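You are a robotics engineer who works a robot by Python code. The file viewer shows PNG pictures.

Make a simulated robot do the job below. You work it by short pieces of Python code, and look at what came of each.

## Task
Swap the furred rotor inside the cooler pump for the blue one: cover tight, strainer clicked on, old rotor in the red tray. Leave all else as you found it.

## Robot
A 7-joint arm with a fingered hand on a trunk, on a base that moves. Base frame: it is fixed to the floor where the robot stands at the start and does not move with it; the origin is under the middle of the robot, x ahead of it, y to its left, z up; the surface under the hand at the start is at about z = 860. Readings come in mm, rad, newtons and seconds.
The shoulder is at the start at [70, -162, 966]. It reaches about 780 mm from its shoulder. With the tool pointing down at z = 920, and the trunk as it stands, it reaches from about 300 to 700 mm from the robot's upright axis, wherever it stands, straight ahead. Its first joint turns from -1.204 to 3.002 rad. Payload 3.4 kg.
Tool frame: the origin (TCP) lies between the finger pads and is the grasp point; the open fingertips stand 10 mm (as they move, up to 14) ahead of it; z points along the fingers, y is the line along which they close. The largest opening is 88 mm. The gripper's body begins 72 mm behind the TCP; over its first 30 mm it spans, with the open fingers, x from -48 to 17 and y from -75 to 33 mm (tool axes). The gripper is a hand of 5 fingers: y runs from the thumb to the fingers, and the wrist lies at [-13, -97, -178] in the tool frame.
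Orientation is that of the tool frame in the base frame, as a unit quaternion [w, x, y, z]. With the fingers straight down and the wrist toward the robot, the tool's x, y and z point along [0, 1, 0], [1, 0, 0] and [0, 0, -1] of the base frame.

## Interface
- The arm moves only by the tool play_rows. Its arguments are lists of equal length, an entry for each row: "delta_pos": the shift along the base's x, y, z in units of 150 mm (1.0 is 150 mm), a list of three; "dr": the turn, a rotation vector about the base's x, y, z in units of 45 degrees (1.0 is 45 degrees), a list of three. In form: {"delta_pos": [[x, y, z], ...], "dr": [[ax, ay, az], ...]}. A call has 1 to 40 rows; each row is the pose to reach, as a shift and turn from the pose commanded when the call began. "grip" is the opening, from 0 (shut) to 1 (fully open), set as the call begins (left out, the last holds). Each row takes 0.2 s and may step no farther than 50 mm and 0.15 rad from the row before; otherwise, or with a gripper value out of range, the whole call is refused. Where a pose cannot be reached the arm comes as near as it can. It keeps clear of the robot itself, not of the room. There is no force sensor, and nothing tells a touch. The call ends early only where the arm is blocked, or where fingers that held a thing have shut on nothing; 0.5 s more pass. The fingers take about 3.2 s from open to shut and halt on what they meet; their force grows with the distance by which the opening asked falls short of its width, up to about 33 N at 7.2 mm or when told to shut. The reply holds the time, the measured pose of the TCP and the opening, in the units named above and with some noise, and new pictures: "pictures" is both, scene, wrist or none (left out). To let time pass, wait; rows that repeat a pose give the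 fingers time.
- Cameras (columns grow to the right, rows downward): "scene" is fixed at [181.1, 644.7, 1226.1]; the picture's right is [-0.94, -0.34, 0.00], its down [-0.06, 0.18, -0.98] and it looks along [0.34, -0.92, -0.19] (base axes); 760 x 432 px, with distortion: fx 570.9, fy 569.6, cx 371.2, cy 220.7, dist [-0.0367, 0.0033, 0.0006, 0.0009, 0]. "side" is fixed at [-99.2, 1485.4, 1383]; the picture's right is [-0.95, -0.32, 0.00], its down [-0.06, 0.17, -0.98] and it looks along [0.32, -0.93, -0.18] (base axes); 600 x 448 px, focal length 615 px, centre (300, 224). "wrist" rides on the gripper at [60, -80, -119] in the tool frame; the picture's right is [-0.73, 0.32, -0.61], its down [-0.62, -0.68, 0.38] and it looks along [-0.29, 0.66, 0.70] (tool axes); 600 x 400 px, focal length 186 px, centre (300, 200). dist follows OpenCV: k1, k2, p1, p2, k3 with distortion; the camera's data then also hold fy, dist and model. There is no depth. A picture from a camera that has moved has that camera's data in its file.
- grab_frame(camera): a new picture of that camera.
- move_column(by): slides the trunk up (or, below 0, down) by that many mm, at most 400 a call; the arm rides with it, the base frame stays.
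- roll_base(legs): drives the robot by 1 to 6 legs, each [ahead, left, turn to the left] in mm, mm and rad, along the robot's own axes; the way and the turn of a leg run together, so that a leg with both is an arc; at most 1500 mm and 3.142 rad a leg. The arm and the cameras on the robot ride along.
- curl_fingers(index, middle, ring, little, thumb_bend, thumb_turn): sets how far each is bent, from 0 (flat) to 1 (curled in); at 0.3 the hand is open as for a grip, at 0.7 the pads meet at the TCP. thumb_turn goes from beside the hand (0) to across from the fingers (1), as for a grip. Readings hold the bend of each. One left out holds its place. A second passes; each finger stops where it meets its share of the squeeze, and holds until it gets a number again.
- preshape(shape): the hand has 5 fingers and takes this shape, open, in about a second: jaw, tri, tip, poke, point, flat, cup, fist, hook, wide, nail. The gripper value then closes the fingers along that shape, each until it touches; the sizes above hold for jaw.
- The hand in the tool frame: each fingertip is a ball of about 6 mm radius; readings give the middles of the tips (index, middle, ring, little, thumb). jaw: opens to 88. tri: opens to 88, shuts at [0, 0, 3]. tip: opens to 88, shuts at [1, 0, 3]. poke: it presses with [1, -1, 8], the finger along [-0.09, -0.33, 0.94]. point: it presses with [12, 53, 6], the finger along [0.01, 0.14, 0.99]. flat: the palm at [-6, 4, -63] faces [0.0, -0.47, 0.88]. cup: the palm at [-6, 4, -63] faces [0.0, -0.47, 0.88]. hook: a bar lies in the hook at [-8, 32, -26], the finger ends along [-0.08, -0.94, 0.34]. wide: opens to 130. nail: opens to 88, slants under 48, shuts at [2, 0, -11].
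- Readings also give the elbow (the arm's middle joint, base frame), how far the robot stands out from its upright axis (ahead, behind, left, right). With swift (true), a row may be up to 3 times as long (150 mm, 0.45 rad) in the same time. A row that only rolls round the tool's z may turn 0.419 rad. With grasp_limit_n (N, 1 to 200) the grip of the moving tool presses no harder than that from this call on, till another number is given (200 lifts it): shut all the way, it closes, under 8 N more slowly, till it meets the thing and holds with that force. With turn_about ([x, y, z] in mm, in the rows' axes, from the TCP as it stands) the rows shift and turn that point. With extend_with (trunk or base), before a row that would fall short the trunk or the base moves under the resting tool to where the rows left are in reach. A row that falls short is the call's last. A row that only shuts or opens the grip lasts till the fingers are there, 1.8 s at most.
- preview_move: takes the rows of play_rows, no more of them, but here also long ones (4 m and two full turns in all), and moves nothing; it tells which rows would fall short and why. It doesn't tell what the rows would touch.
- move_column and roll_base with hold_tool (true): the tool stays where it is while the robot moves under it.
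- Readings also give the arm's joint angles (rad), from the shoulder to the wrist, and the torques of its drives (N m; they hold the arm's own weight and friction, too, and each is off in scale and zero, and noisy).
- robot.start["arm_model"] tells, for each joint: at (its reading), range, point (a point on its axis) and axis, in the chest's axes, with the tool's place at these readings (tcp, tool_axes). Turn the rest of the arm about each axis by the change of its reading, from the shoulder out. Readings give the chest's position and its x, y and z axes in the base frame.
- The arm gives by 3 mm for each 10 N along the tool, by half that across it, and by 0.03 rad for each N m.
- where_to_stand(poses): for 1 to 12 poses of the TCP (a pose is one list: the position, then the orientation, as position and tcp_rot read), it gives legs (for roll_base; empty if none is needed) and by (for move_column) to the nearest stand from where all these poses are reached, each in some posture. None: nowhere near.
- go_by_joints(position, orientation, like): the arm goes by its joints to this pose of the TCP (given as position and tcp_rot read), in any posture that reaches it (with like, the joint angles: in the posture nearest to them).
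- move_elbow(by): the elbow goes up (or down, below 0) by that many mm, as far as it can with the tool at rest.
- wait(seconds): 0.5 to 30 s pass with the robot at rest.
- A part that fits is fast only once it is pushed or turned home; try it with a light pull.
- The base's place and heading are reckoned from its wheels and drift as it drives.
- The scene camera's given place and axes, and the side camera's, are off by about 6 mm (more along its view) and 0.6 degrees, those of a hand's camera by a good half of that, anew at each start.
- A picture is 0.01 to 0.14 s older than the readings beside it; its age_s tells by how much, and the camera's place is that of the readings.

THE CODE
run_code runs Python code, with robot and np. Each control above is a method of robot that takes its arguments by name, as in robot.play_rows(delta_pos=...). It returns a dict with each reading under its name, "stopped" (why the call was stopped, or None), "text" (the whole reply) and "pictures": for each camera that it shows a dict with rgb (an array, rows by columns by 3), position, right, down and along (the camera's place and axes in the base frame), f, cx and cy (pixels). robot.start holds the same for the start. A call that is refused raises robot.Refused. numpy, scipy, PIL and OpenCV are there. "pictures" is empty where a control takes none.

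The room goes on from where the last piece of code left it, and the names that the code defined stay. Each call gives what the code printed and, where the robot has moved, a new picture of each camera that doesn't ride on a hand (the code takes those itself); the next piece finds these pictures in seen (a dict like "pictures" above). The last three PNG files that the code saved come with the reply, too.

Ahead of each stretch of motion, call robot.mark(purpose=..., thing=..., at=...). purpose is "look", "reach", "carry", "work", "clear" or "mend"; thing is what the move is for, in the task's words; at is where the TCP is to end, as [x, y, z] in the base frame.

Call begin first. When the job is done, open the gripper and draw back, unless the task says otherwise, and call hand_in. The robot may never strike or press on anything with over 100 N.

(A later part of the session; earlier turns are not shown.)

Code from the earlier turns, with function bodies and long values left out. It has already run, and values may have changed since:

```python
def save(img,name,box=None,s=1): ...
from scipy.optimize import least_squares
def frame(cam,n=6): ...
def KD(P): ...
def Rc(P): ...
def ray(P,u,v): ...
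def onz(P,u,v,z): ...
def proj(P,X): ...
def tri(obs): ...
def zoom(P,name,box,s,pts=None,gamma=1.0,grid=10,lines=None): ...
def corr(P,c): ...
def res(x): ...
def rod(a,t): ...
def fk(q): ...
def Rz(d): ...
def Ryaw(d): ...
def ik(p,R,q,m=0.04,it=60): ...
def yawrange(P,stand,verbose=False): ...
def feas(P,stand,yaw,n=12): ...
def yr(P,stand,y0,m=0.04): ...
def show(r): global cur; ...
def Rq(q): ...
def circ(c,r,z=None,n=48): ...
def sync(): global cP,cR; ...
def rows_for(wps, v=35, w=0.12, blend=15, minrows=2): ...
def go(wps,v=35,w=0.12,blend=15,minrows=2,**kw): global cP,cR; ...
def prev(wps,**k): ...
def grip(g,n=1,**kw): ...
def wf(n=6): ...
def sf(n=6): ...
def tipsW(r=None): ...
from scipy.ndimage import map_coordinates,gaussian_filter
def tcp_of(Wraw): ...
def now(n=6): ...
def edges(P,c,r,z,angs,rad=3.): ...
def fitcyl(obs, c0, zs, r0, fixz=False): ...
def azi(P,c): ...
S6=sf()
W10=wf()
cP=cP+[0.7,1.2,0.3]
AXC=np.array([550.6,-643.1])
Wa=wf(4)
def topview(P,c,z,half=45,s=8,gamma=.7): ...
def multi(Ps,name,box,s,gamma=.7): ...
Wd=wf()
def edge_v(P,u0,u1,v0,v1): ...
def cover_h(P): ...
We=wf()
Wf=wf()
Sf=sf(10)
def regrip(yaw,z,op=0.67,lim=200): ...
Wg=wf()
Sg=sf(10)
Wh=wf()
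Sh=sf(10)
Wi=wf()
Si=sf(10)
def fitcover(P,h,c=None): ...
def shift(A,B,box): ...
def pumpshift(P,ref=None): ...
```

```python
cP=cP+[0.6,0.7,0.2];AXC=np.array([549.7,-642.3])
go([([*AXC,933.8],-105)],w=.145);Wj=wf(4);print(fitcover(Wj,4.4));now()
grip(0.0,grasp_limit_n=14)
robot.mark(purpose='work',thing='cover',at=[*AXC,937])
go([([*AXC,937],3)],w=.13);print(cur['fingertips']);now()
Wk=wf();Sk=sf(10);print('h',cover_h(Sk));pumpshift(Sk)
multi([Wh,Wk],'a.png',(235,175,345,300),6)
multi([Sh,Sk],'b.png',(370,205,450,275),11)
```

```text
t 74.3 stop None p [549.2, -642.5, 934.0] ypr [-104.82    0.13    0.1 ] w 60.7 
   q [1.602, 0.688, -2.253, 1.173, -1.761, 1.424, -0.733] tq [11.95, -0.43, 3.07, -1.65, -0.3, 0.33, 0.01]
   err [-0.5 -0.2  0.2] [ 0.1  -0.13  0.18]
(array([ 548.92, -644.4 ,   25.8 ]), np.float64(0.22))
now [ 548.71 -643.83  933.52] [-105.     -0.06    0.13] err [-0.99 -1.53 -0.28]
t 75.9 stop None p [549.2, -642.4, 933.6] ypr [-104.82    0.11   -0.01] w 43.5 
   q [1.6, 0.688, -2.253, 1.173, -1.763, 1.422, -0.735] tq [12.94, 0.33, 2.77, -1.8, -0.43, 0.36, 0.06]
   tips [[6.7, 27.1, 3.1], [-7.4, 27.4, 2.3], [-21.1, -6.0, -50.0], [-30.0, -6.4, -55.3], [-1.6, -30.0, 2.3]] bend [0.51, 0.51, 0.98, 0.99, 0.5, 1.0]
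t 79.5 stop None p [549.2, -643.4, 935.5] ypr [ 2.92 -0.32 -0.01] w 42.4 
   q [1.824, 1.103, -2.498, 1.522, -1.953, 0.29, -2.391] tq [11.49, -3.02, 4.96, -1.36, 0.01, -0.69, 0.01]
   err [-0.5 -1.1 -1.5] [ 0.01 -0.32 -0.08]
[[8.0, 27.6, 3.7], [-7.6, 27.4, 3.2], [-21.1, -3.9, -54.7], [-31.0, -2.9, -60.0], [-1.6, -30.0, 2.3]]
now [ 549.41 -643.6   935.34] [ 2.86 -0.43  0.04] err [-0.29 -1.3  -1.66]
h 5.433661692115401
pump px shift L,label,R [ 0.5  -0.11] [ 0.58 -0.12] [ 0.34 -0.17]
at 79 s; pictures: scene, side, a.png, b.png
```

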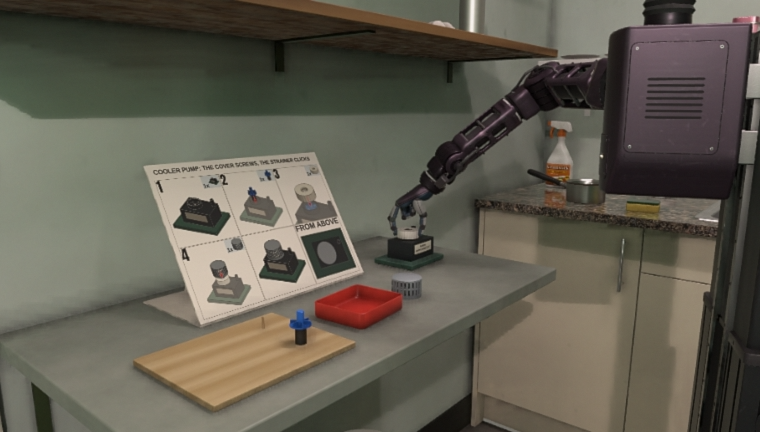

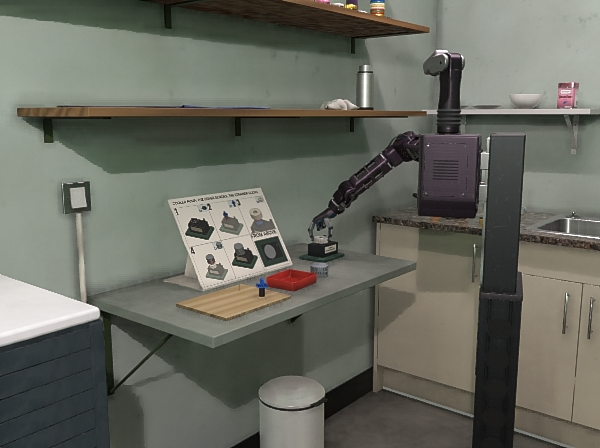

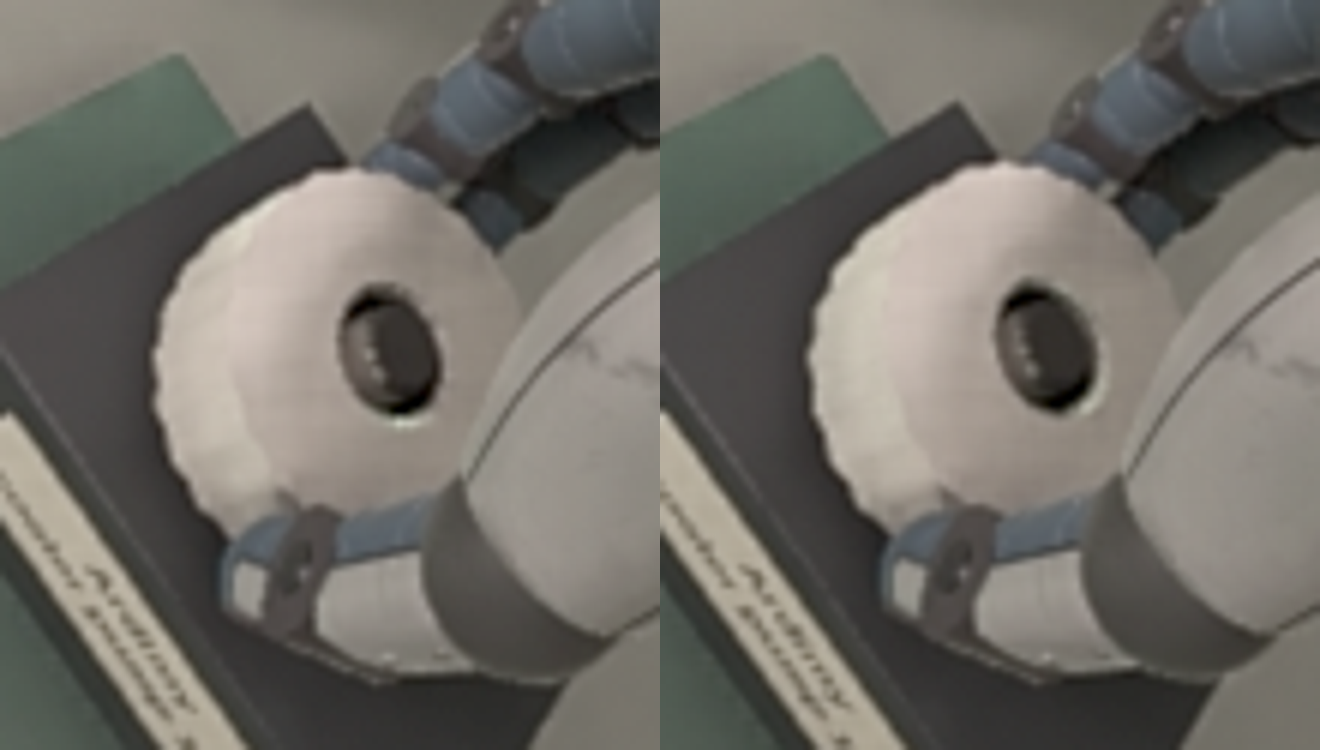

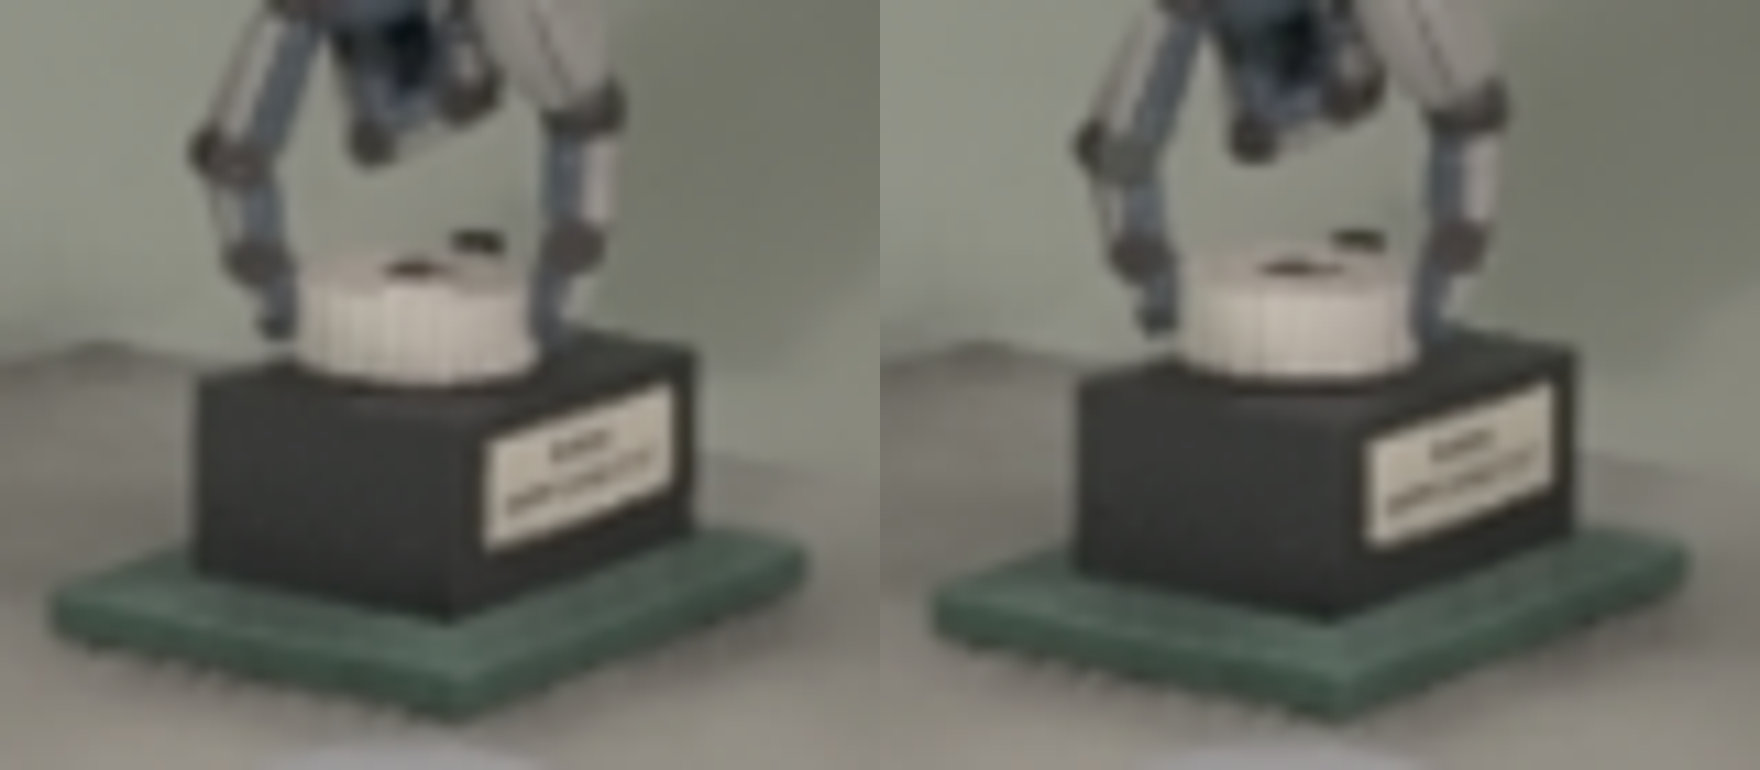

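```python
prev([([*AXC,939],11)],w=.05)
go([([*AXC,939],10)],w=.05);print(cur['fingertips']);now()
Wl=wf();Sl=sf(10);print('h',cover_h(Sl));pumpshift(Sl)
multi([Wk,Wl],'a.png',(235,175,345,300),6)
multi([Sk,Sl],'b.png',(370,205,450,275),11)
```

```text
every row is in reach
fingertips at the last pose, as now bent (base frame): [[575.0, -630.0, 935.0], [579.0, -645.0, 936.0], [550.0, -664.0, 994.0], [551.0, -674.0, 999.0], [520.0, -649.0, 937.0]]
t 80.6 stop None p [549.6, -643.6, 936.0] ypr [9.82 0.13 0.34] w 42.1 
   q [1.787, 1.117, -2.44, 1.466, -1.527, 0.278, -2.93] tq [12.17, -1.96, 6.47, -2.13, 0.06, -1.15, 0.04]
   err [-0.1 -1.3 -3. ] [ 0.31  0.19 -0.18]
[[8.0, 27.6, 3.7], [-7.6, 27.2, 3.6], [-21.1, -3.9, -54.7], [-31.0, -2.9, -60.0], [-0.1, -29.9, 1.2]]
now [ 549.97 -644.22  935.43] [9.66 0.07 0.33] err [ 0.27 -1.92 -3.57]
h 5.6568514565217125
pump px shift L,label,R [ 0.49 -0.17] [ 0.63 -0.13] [ 0.39 -0.23]
at 81 s; pictures: scene, side, a.png, b.png
```

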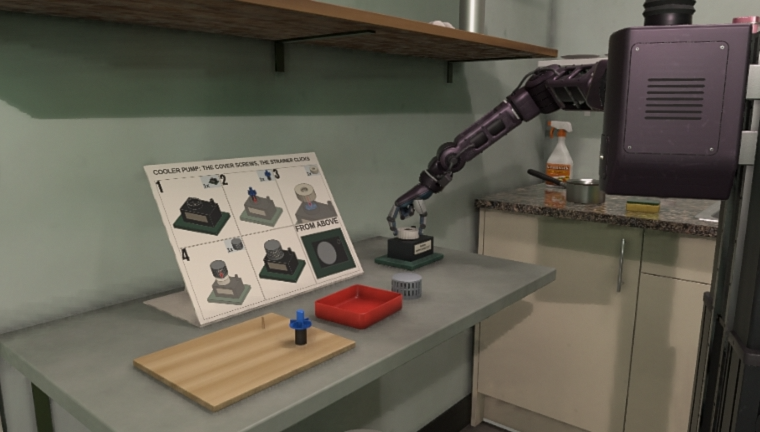

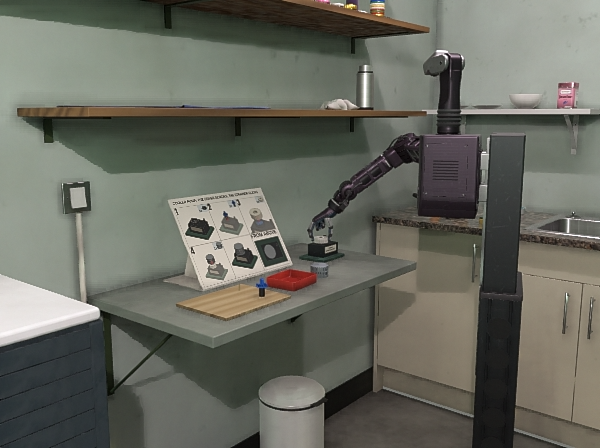

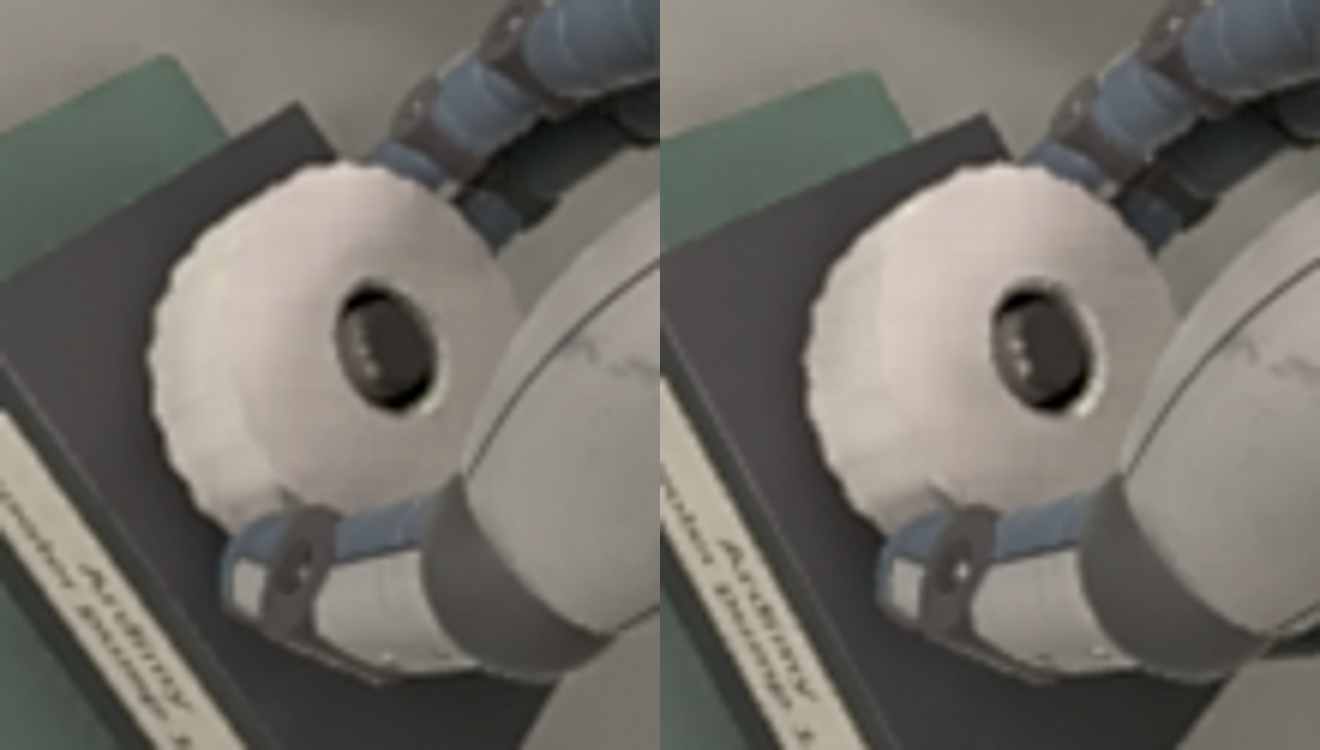

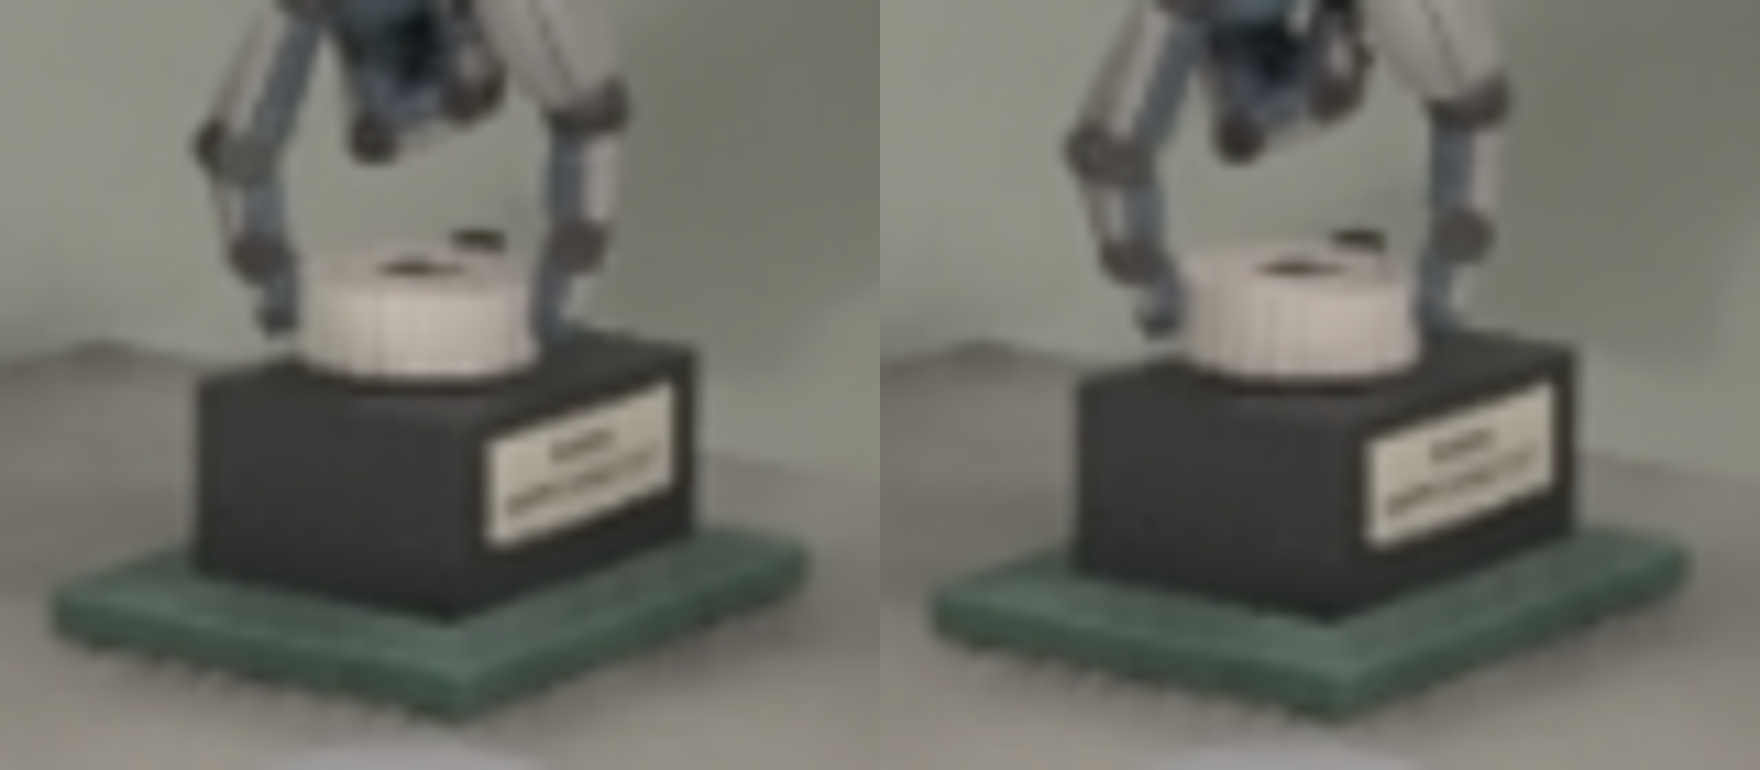

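```python
AXC=np.array([549.6,-642.7])
print('h',regrip(-105,934.8,op=.68,lim=14))
robot.mark(purpose='work',thing='cover',at=[*AXC,938.6])
go([([*AXC,938.6],5)],w=.13);print(cur['fingertips']);now()
Wm=wf();Sm=sf(10);print('h',cover_h(Sm));pumpshift(Sm)
multi([Wk,Wm],'a.png',(235,175,345,300),6)
multi([Sk,Sm],'b.png',(370,205,450,275),11)
```

```text
t 82.4 stop None p [548.7, -643.2, 935.2] ypr [9.82 0.13 0.34] w 62.4 
   q [1.71, 1.15, -2.318, 1.468, -1.588, 0.325, -2.92] tq [8.97, -2.04, 4.14, -0.59, 0.05, -0.55, 0.06]
   err [-0.9 -0.5  0.4] [ 0.31  0.19 -0.18]
t 86.0 stop None p [549.5, -642.7, 934.0] ypr [-105.06    0.13    0.1 ] w 61.8 
   q [1.625, 0.681, -2.288, 1.176, -1.735, 1.412, -0.731] tq [12.73, -0.88, 2.89, -1.33, -0.21, 0.32, 0.07]
   err [-0.1  0.  -0.8] [ 0.1  -0.13 -0.06]
t 87.8 stop None p [549.3, -642.8, 934.2] ypr [-104.95    0.13    0.1 ] w 43.8 
   q [1.627, 0.681, -2.29, 1.178, -1.735, 1.412, -0.731] tq [12.91, -0.59, 3.3, -1.49, -0.28, 0.21, 0.08]
   tips [[6.7, 25.7, 3.9], [-7.0, 25.7, 3.4], [-20.5, -6.3, -51.3], [-30.4, -6.3, -55.9], [-1.8, -31.3, 3.3]] bend [0.51, 0.52, 0.99, 1.0, 0.48, 1.0]
h 5.595892289452217
t 91.6 stop None p [550.8, -642.2, 936.9] ypr [5.27 0.08 0.08] w 42.9 
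   q [1.834, 1.11, -2.499, 1.513, -1.806, 0.281, -2.569] tq [10.61, -2.03, 3.7, -1.33, 0.01, -0.12, -0.01]
   err [ 1.2  0.5 -1.7] [0.08 0.08 0.27]
[[7.3, 28.6, 3.5], [-8.2, 28.3, 2.8], [-22.5, -4.6, -55.9], [-30.9, -4.9, -58.9], [-0.5, -30.0, 2.9]]
now [ 550.77 -643.14  936.25] [ 5.07 -0.14  0.12] err [ 1.17 -0.44 -2.35]
h 6.25283089230495
pump px shift L,label,R [ 0.51 -0.14] [ 0.59 -0.13] [ 0.36 -0.17]
at 92 s; pictures: scene, side, a.png, b.png
```

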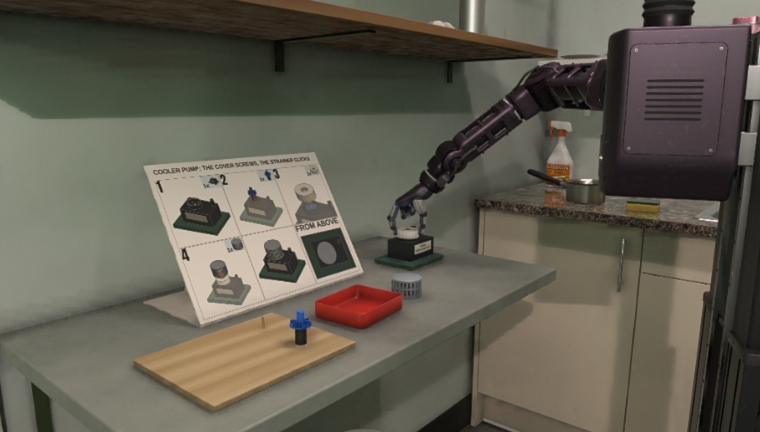

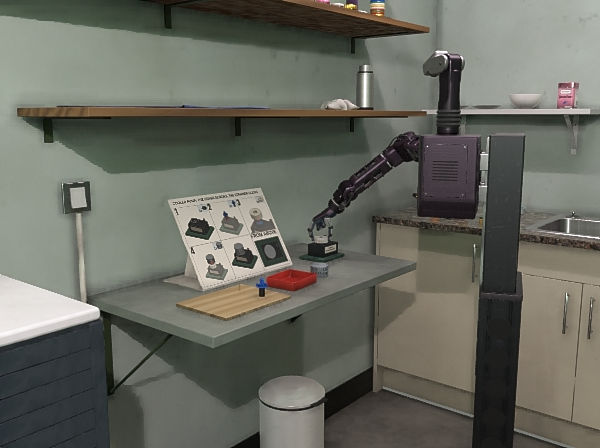

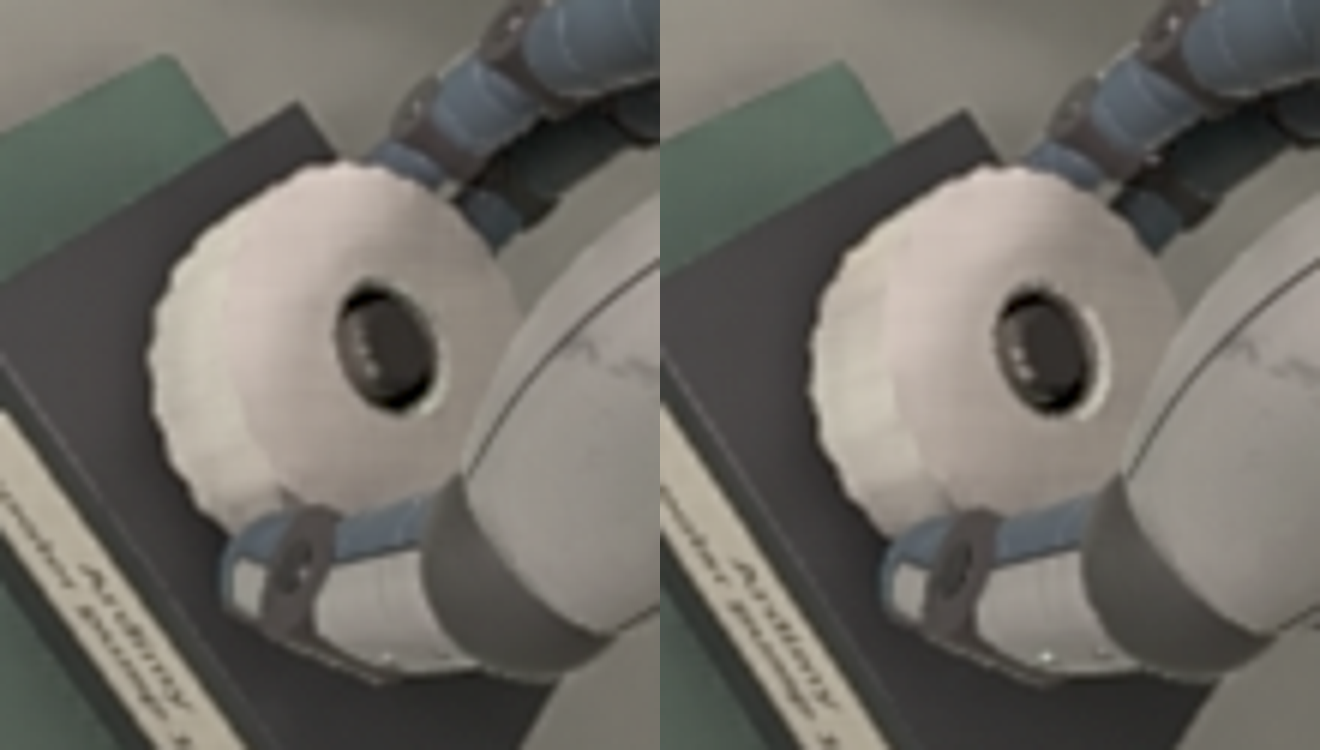

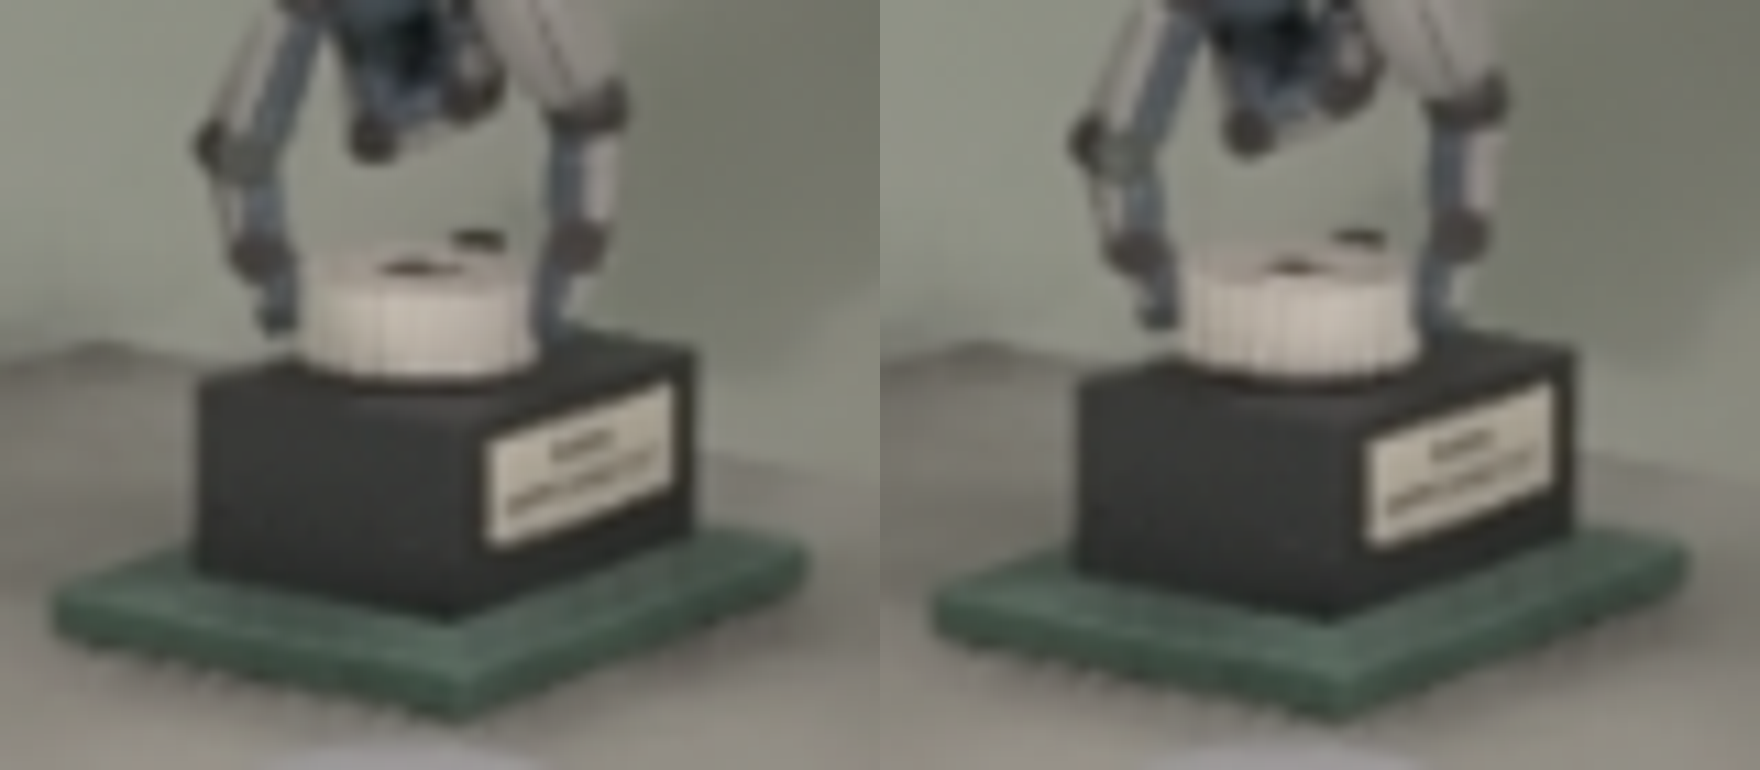

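```python
AXC=np.array([549.7,-642.3])
print('h',regrip(-105,936,op=.68,lim=14))
robot.mark(purpose='work',thing='cover',at=[*AXC,939.8])
go([([*AXC,939.8],5)],w=.13);print(cur['fingertips']);now()
Wn=wf();Sn=sf(10);print('h',cover_h(Sn));pumpshift(Sn)
multi([Wm,Wn],'a.png',(235,175,345,300),6)
multi([Sm,Sn],'b.png',(370,205,450,275),11)
```

```text
t 93.5 stop None p [549.1, -642.3, 936.6] ypr [5.11 0.08 0.08] w 59.5 
   q [1.73, 1.152, -2.332, 1.504, -1.813, 0.353, -2.628] tq [9.17, -1.91, 4.0, -1.04, -0.05, -0.42, 0.0]
   err [-0.6  0.   0.6] [0.08 0.08 0.11]
t 96.8 stop None p [549.7, -642.6, 935.7] ypr [-105.06    0.14    0.21] w 59.6 
   q [1.635, 0.686, -2.29, 1.189, -1.737, 1.415, -0.73] tq [11.98, -1.03, 2.99, -1.61, -0.19, 0.45, 0.06]
   err [ 0.  -0.3 -0.3] [ 0.08 -0.24 -0.06]
t 98.4 stop None p [549.4, -642.4, 935.4] ypr [-104.7     0.14    0.21] w 43.6 
   q [1.634, 0.686, -2.288, 1.19, -1.738, 1.415, -0.73] tq [12.49, -0.11, 2.75, -1.75, -0.48, 0.27, 0.08]
   tips [[7.2, 27.0, 2.8], [-7.4, 26.2, 2.2], [-21.2, -6.6, -49.7], [-30.6, -6.3, -54.5], [0.0, -31.2, 2.5]] bend [0.51, 0.52, 0.98, 0.99, 0.5, 1.0]
h 6.181201241437293
t 102.2 stop None p [549.5, -643.4, 939.7] ypr [ 4.94 -0.56 -0.11] w 42.9 
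   q [1.824, 1.127, -2.464, 1.522, -1.838, 0.3, -2.559] tq [8.54, -2.5, 3.22, -0.41, 0.18, -0.18, 0.01]
   err [-0.2 -1.1 -0.1] [-0.06 -0.57 -0.06]
[[6.8, 27.8, 2.8], [-7.2, 27.4, 3.0], [-21.9, -3.5, -54.7], [-30.8, -3.7, -59.5], [0.0, -29.4, 3.0]]
now [ 548.76 -644.14  939.7 ] [ 5.15 -0.67  0.01] err [-0.94 -1.84 -0.1 ]
h 9.588214851897556
pump px shift L,label,R [ 0.52 -0.14] [ 0.6  -0.12] [ 0.38 -0.17]
at 102 s; pictures: scene, side, a.png, b.png
```

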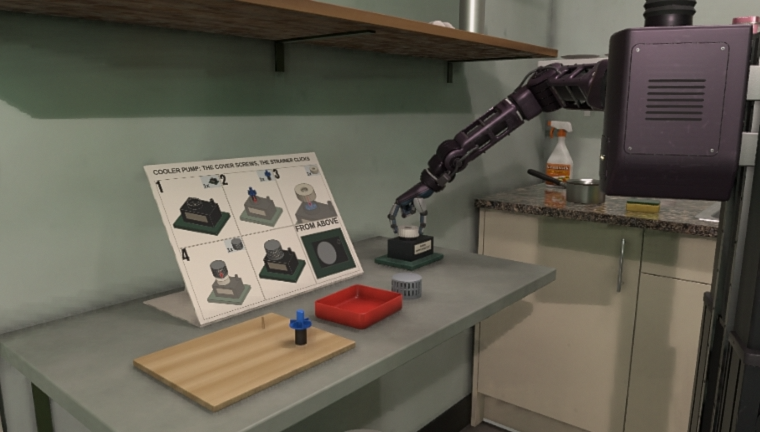

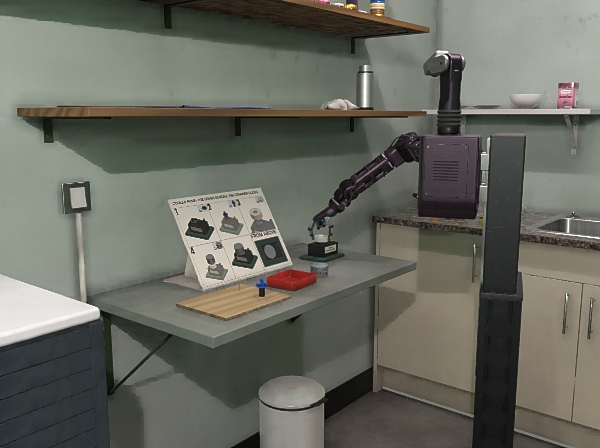

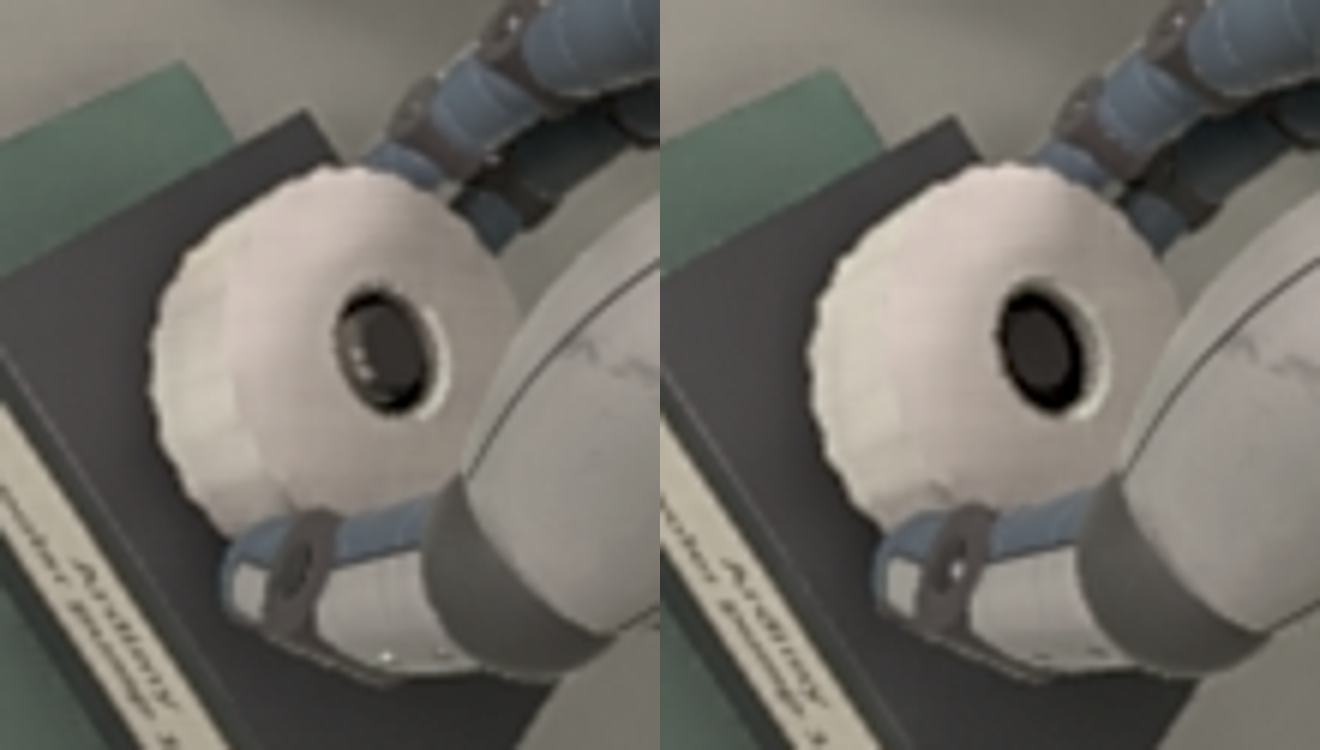

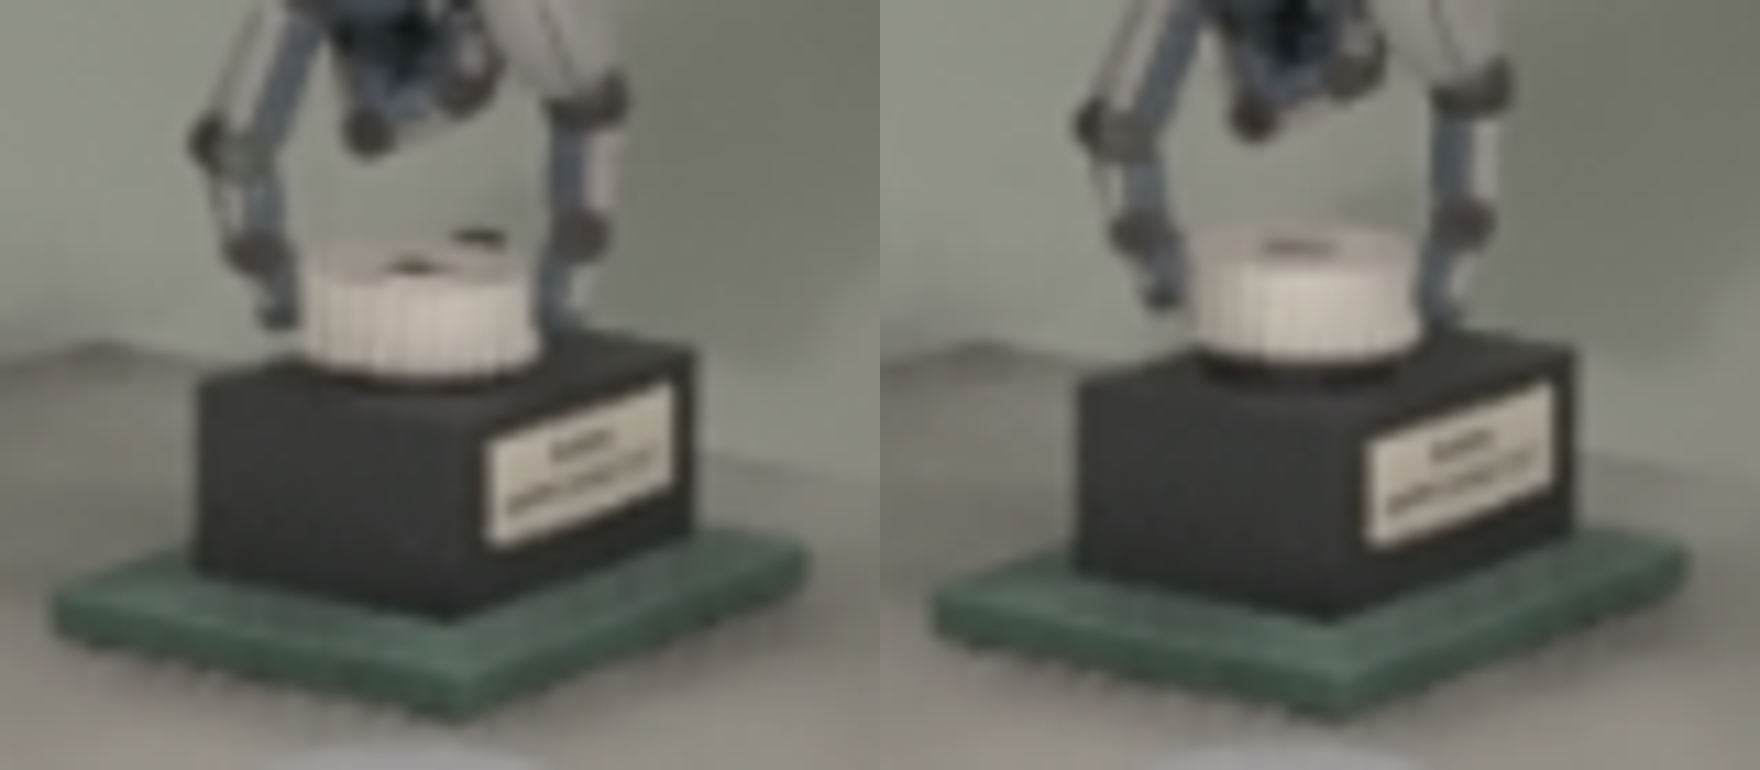

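```python
PK_C=np.array([455,-505.])
robot.mark(purpose='carry',thing='cover',at=[*PK_C,873.5])
go([([*AXC,966],3)],v=9);now()
Wo=wf();So=sf(10);pumpshift(So)
prev([([490,-555,966],0),([*PK_C,925],0),([*PK_C,873.5],0)],v=25,blend=30)
multi([Wn,Wo],'a.png',(215,175,345,310),6)
zoom(So,'b.png',(370,195,450,275),12,gamma=.7)
```

```text
t 103.4 stop None p [548.9, -643.8, 965.4] ypr [ 3.   -0.16 -0.  ] w 43.5 
   q [1.775, 1.204, -2.262, 1.571, -1.859, 0.471, -2.592] tq [8.52, -1.92, 4.65, -0.39, 0.02, -0.4, 0.02]
   err [-0.8 -1.5 -0.6] [ 0.   -0.16 -0.  ]
now [ 547.25 -644.42  963.82] [ 2.94 -0.17 -0.01] err [-2.45 -2.12 -2.18]
pump px shift L,label,R [ 0.53 -0.15] [ 0.6  -0.12] [ 0.38 -0.25]
every row is in reach
fingertips at the last pose, as now bent (base frame): [[482.0, -498.0, 870.0], [482.0, -513.0, 870.0], [451.0, -527.0, 928.0], [451.0, -536.0, 932.0], [425.0, -505.0, 870.0]]
at 103 s; pictures: scene, side, a.png, b.png
```

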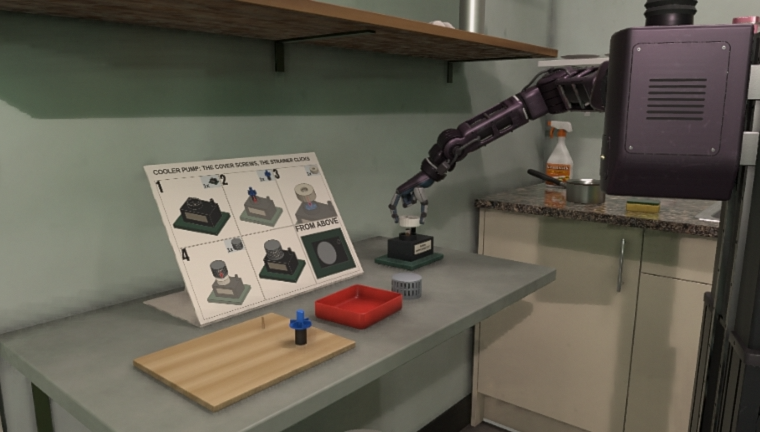

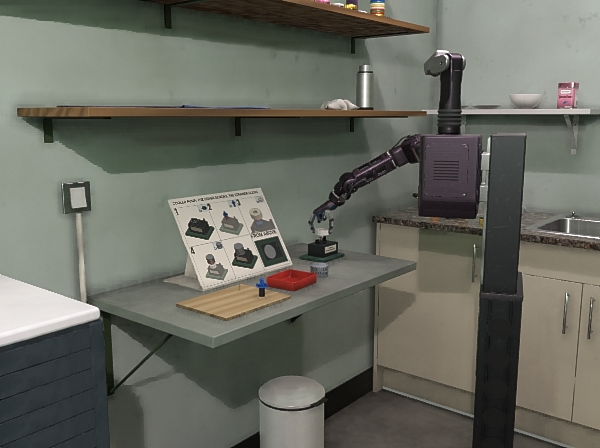

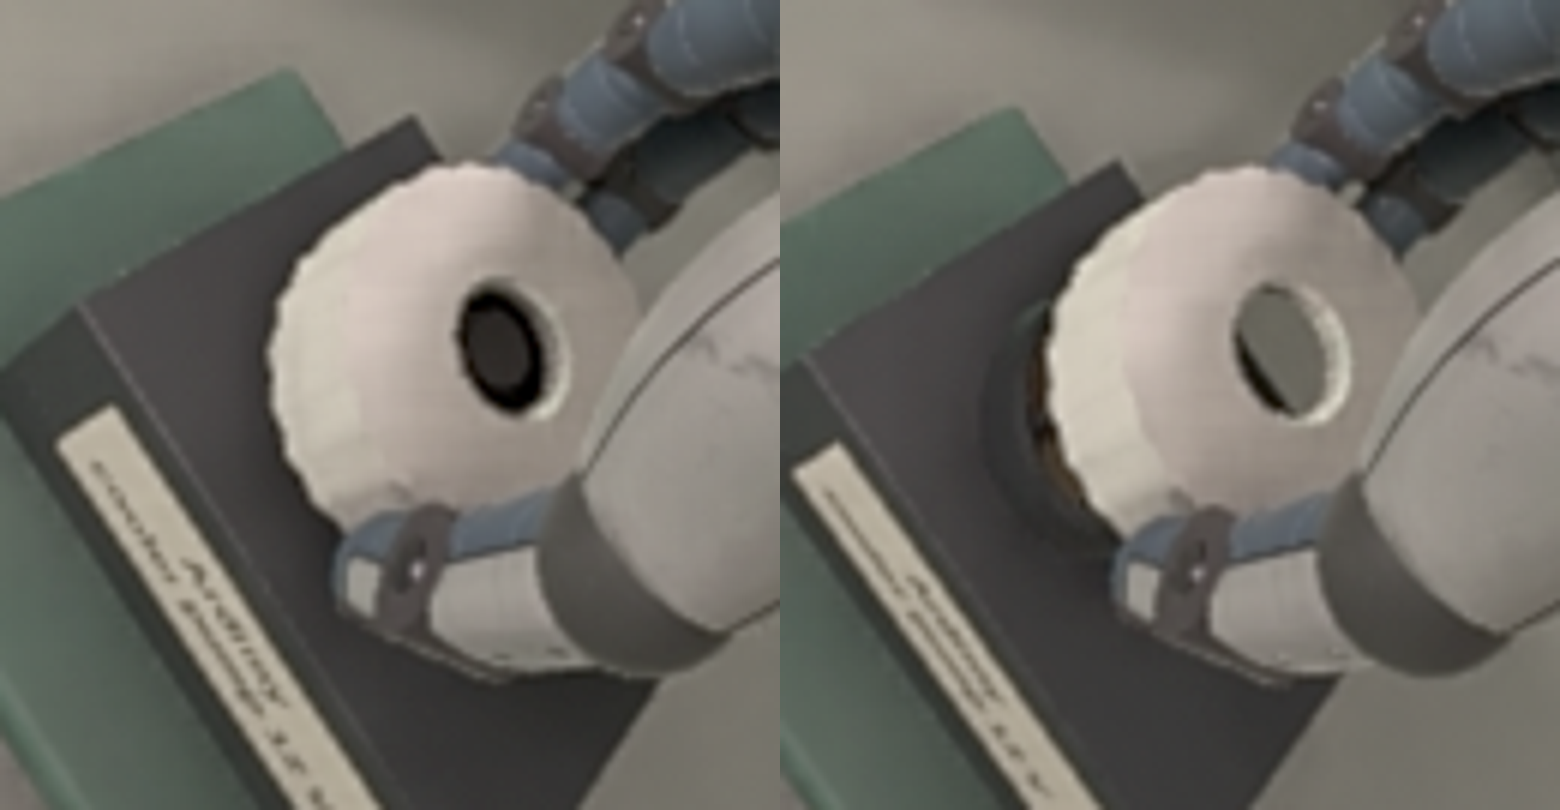

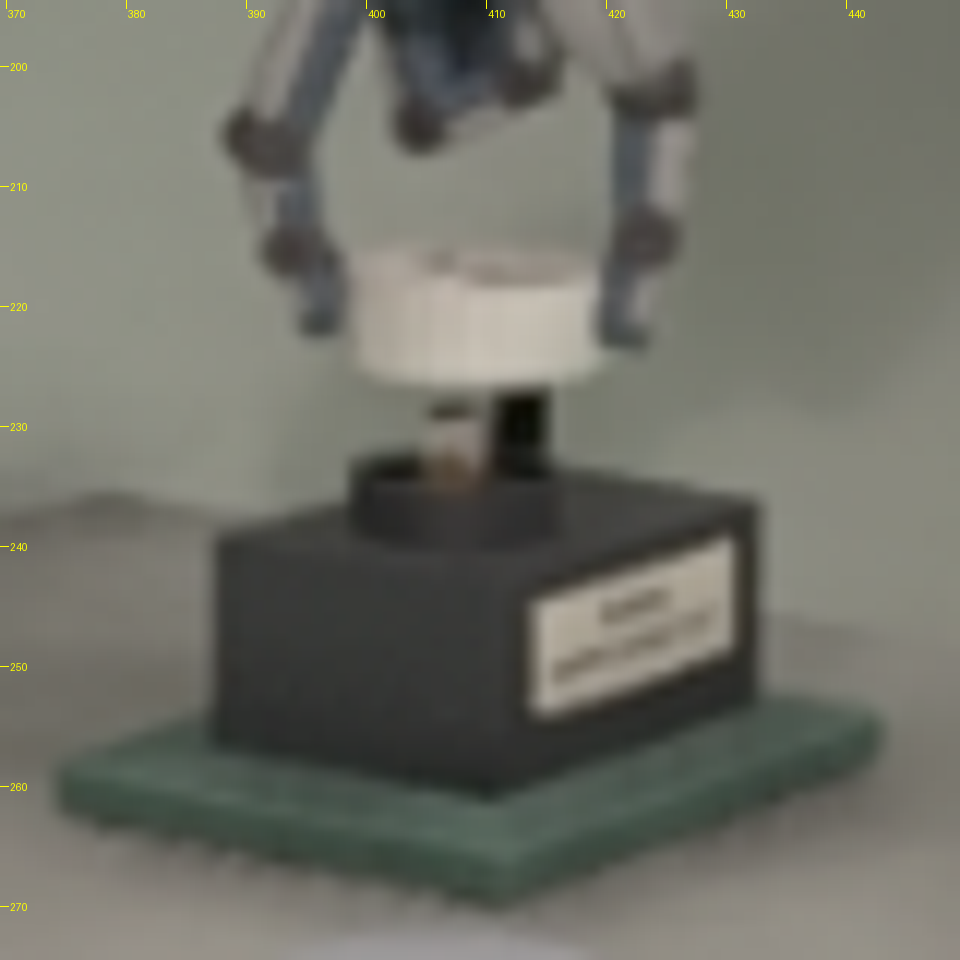

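```python
go([([490,-555,966],0),([*PK_C,925],0),([*PK_C,878],0)],v=25,blend=30)
go([([*PK_C,873.3],0)],v=3);now()
Wp=wf(4);Sp=sf(4)
robot.mark(purpose='clear',thing='cover',at=[*PK_C,910])
grip(0.72);now();Wq=wf();G_parkC=cP.copy()
print(fitcover(Wq,860-916.6,PK_C))
multi([Wo,Wp,Wq],'a.png',(235,175,345,300),6)
zoom(Sp,'b.png',(380,215,470,305),10,gamma=.7)
```

```text
t 106.7 stop None p [454.6, -505.4, 875.5] ypr [ 0.08 -0.08 -0.08] w 42.7 
   q [1.319, 1.134, -2.072, 2.053, -2.864, 0.852, -1.548] tq [7.35, 1.42, 3.9, 1.07, -0.22, -0.03, 0.04]
   err [-0.4 -0.4 -2.5] [-0.08 -0.08  0.08]
t 107.9 stop None p [456.9, -506.2, 872.9] ypr [ 0.08 -0.08 -0.08] w 42.4 
   q [1.312, 1.131, -2.07, 2.037, -2.868, 0.84, -1.546] tq [7.43, 2.58, 3.82, 1.07, -0.36, -0.08, 0.06]
   err [ 1.9 -1.2 -0.4] [-0.08 -0.08  0.08]
now [ 455.03 -507.53  871.88] [-0.06 -0.27 -0.03] err [ 0.03 -2.53 -1.42]
t 109.3 stop None p [456.6, -506.6, 872.9] ypr [ 0.08 -0.08 -0.08] w 64.0 
   q [1.312, 1.131, -2.07, 2.037, -2.868, 0.84, -1.546] tq [7.75, 1.88, 3.62, 1.39, -0.26, 0.0, 0.01]
   tips [[8.4, 37.8, 3.2], [-6.7, 38.5, 3.2], [-20.7, -6.7, -49.4], [-31.3, -5.9, -53.5], [0.4, -39.8, 2.9]] bend [0.41, 0.41, 0.97, 0.97, 0.41, 0.99]
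now [ 454.75 -507.88  871.92] [-0.08 -0.29 -0.05] err [-0.25 -2.88 -1.38]
(array([ 453.94, -506.2 ,   25.23]), np.float64(0.18))
at 109 s; pictures: scene, side, a.png, b.png
```

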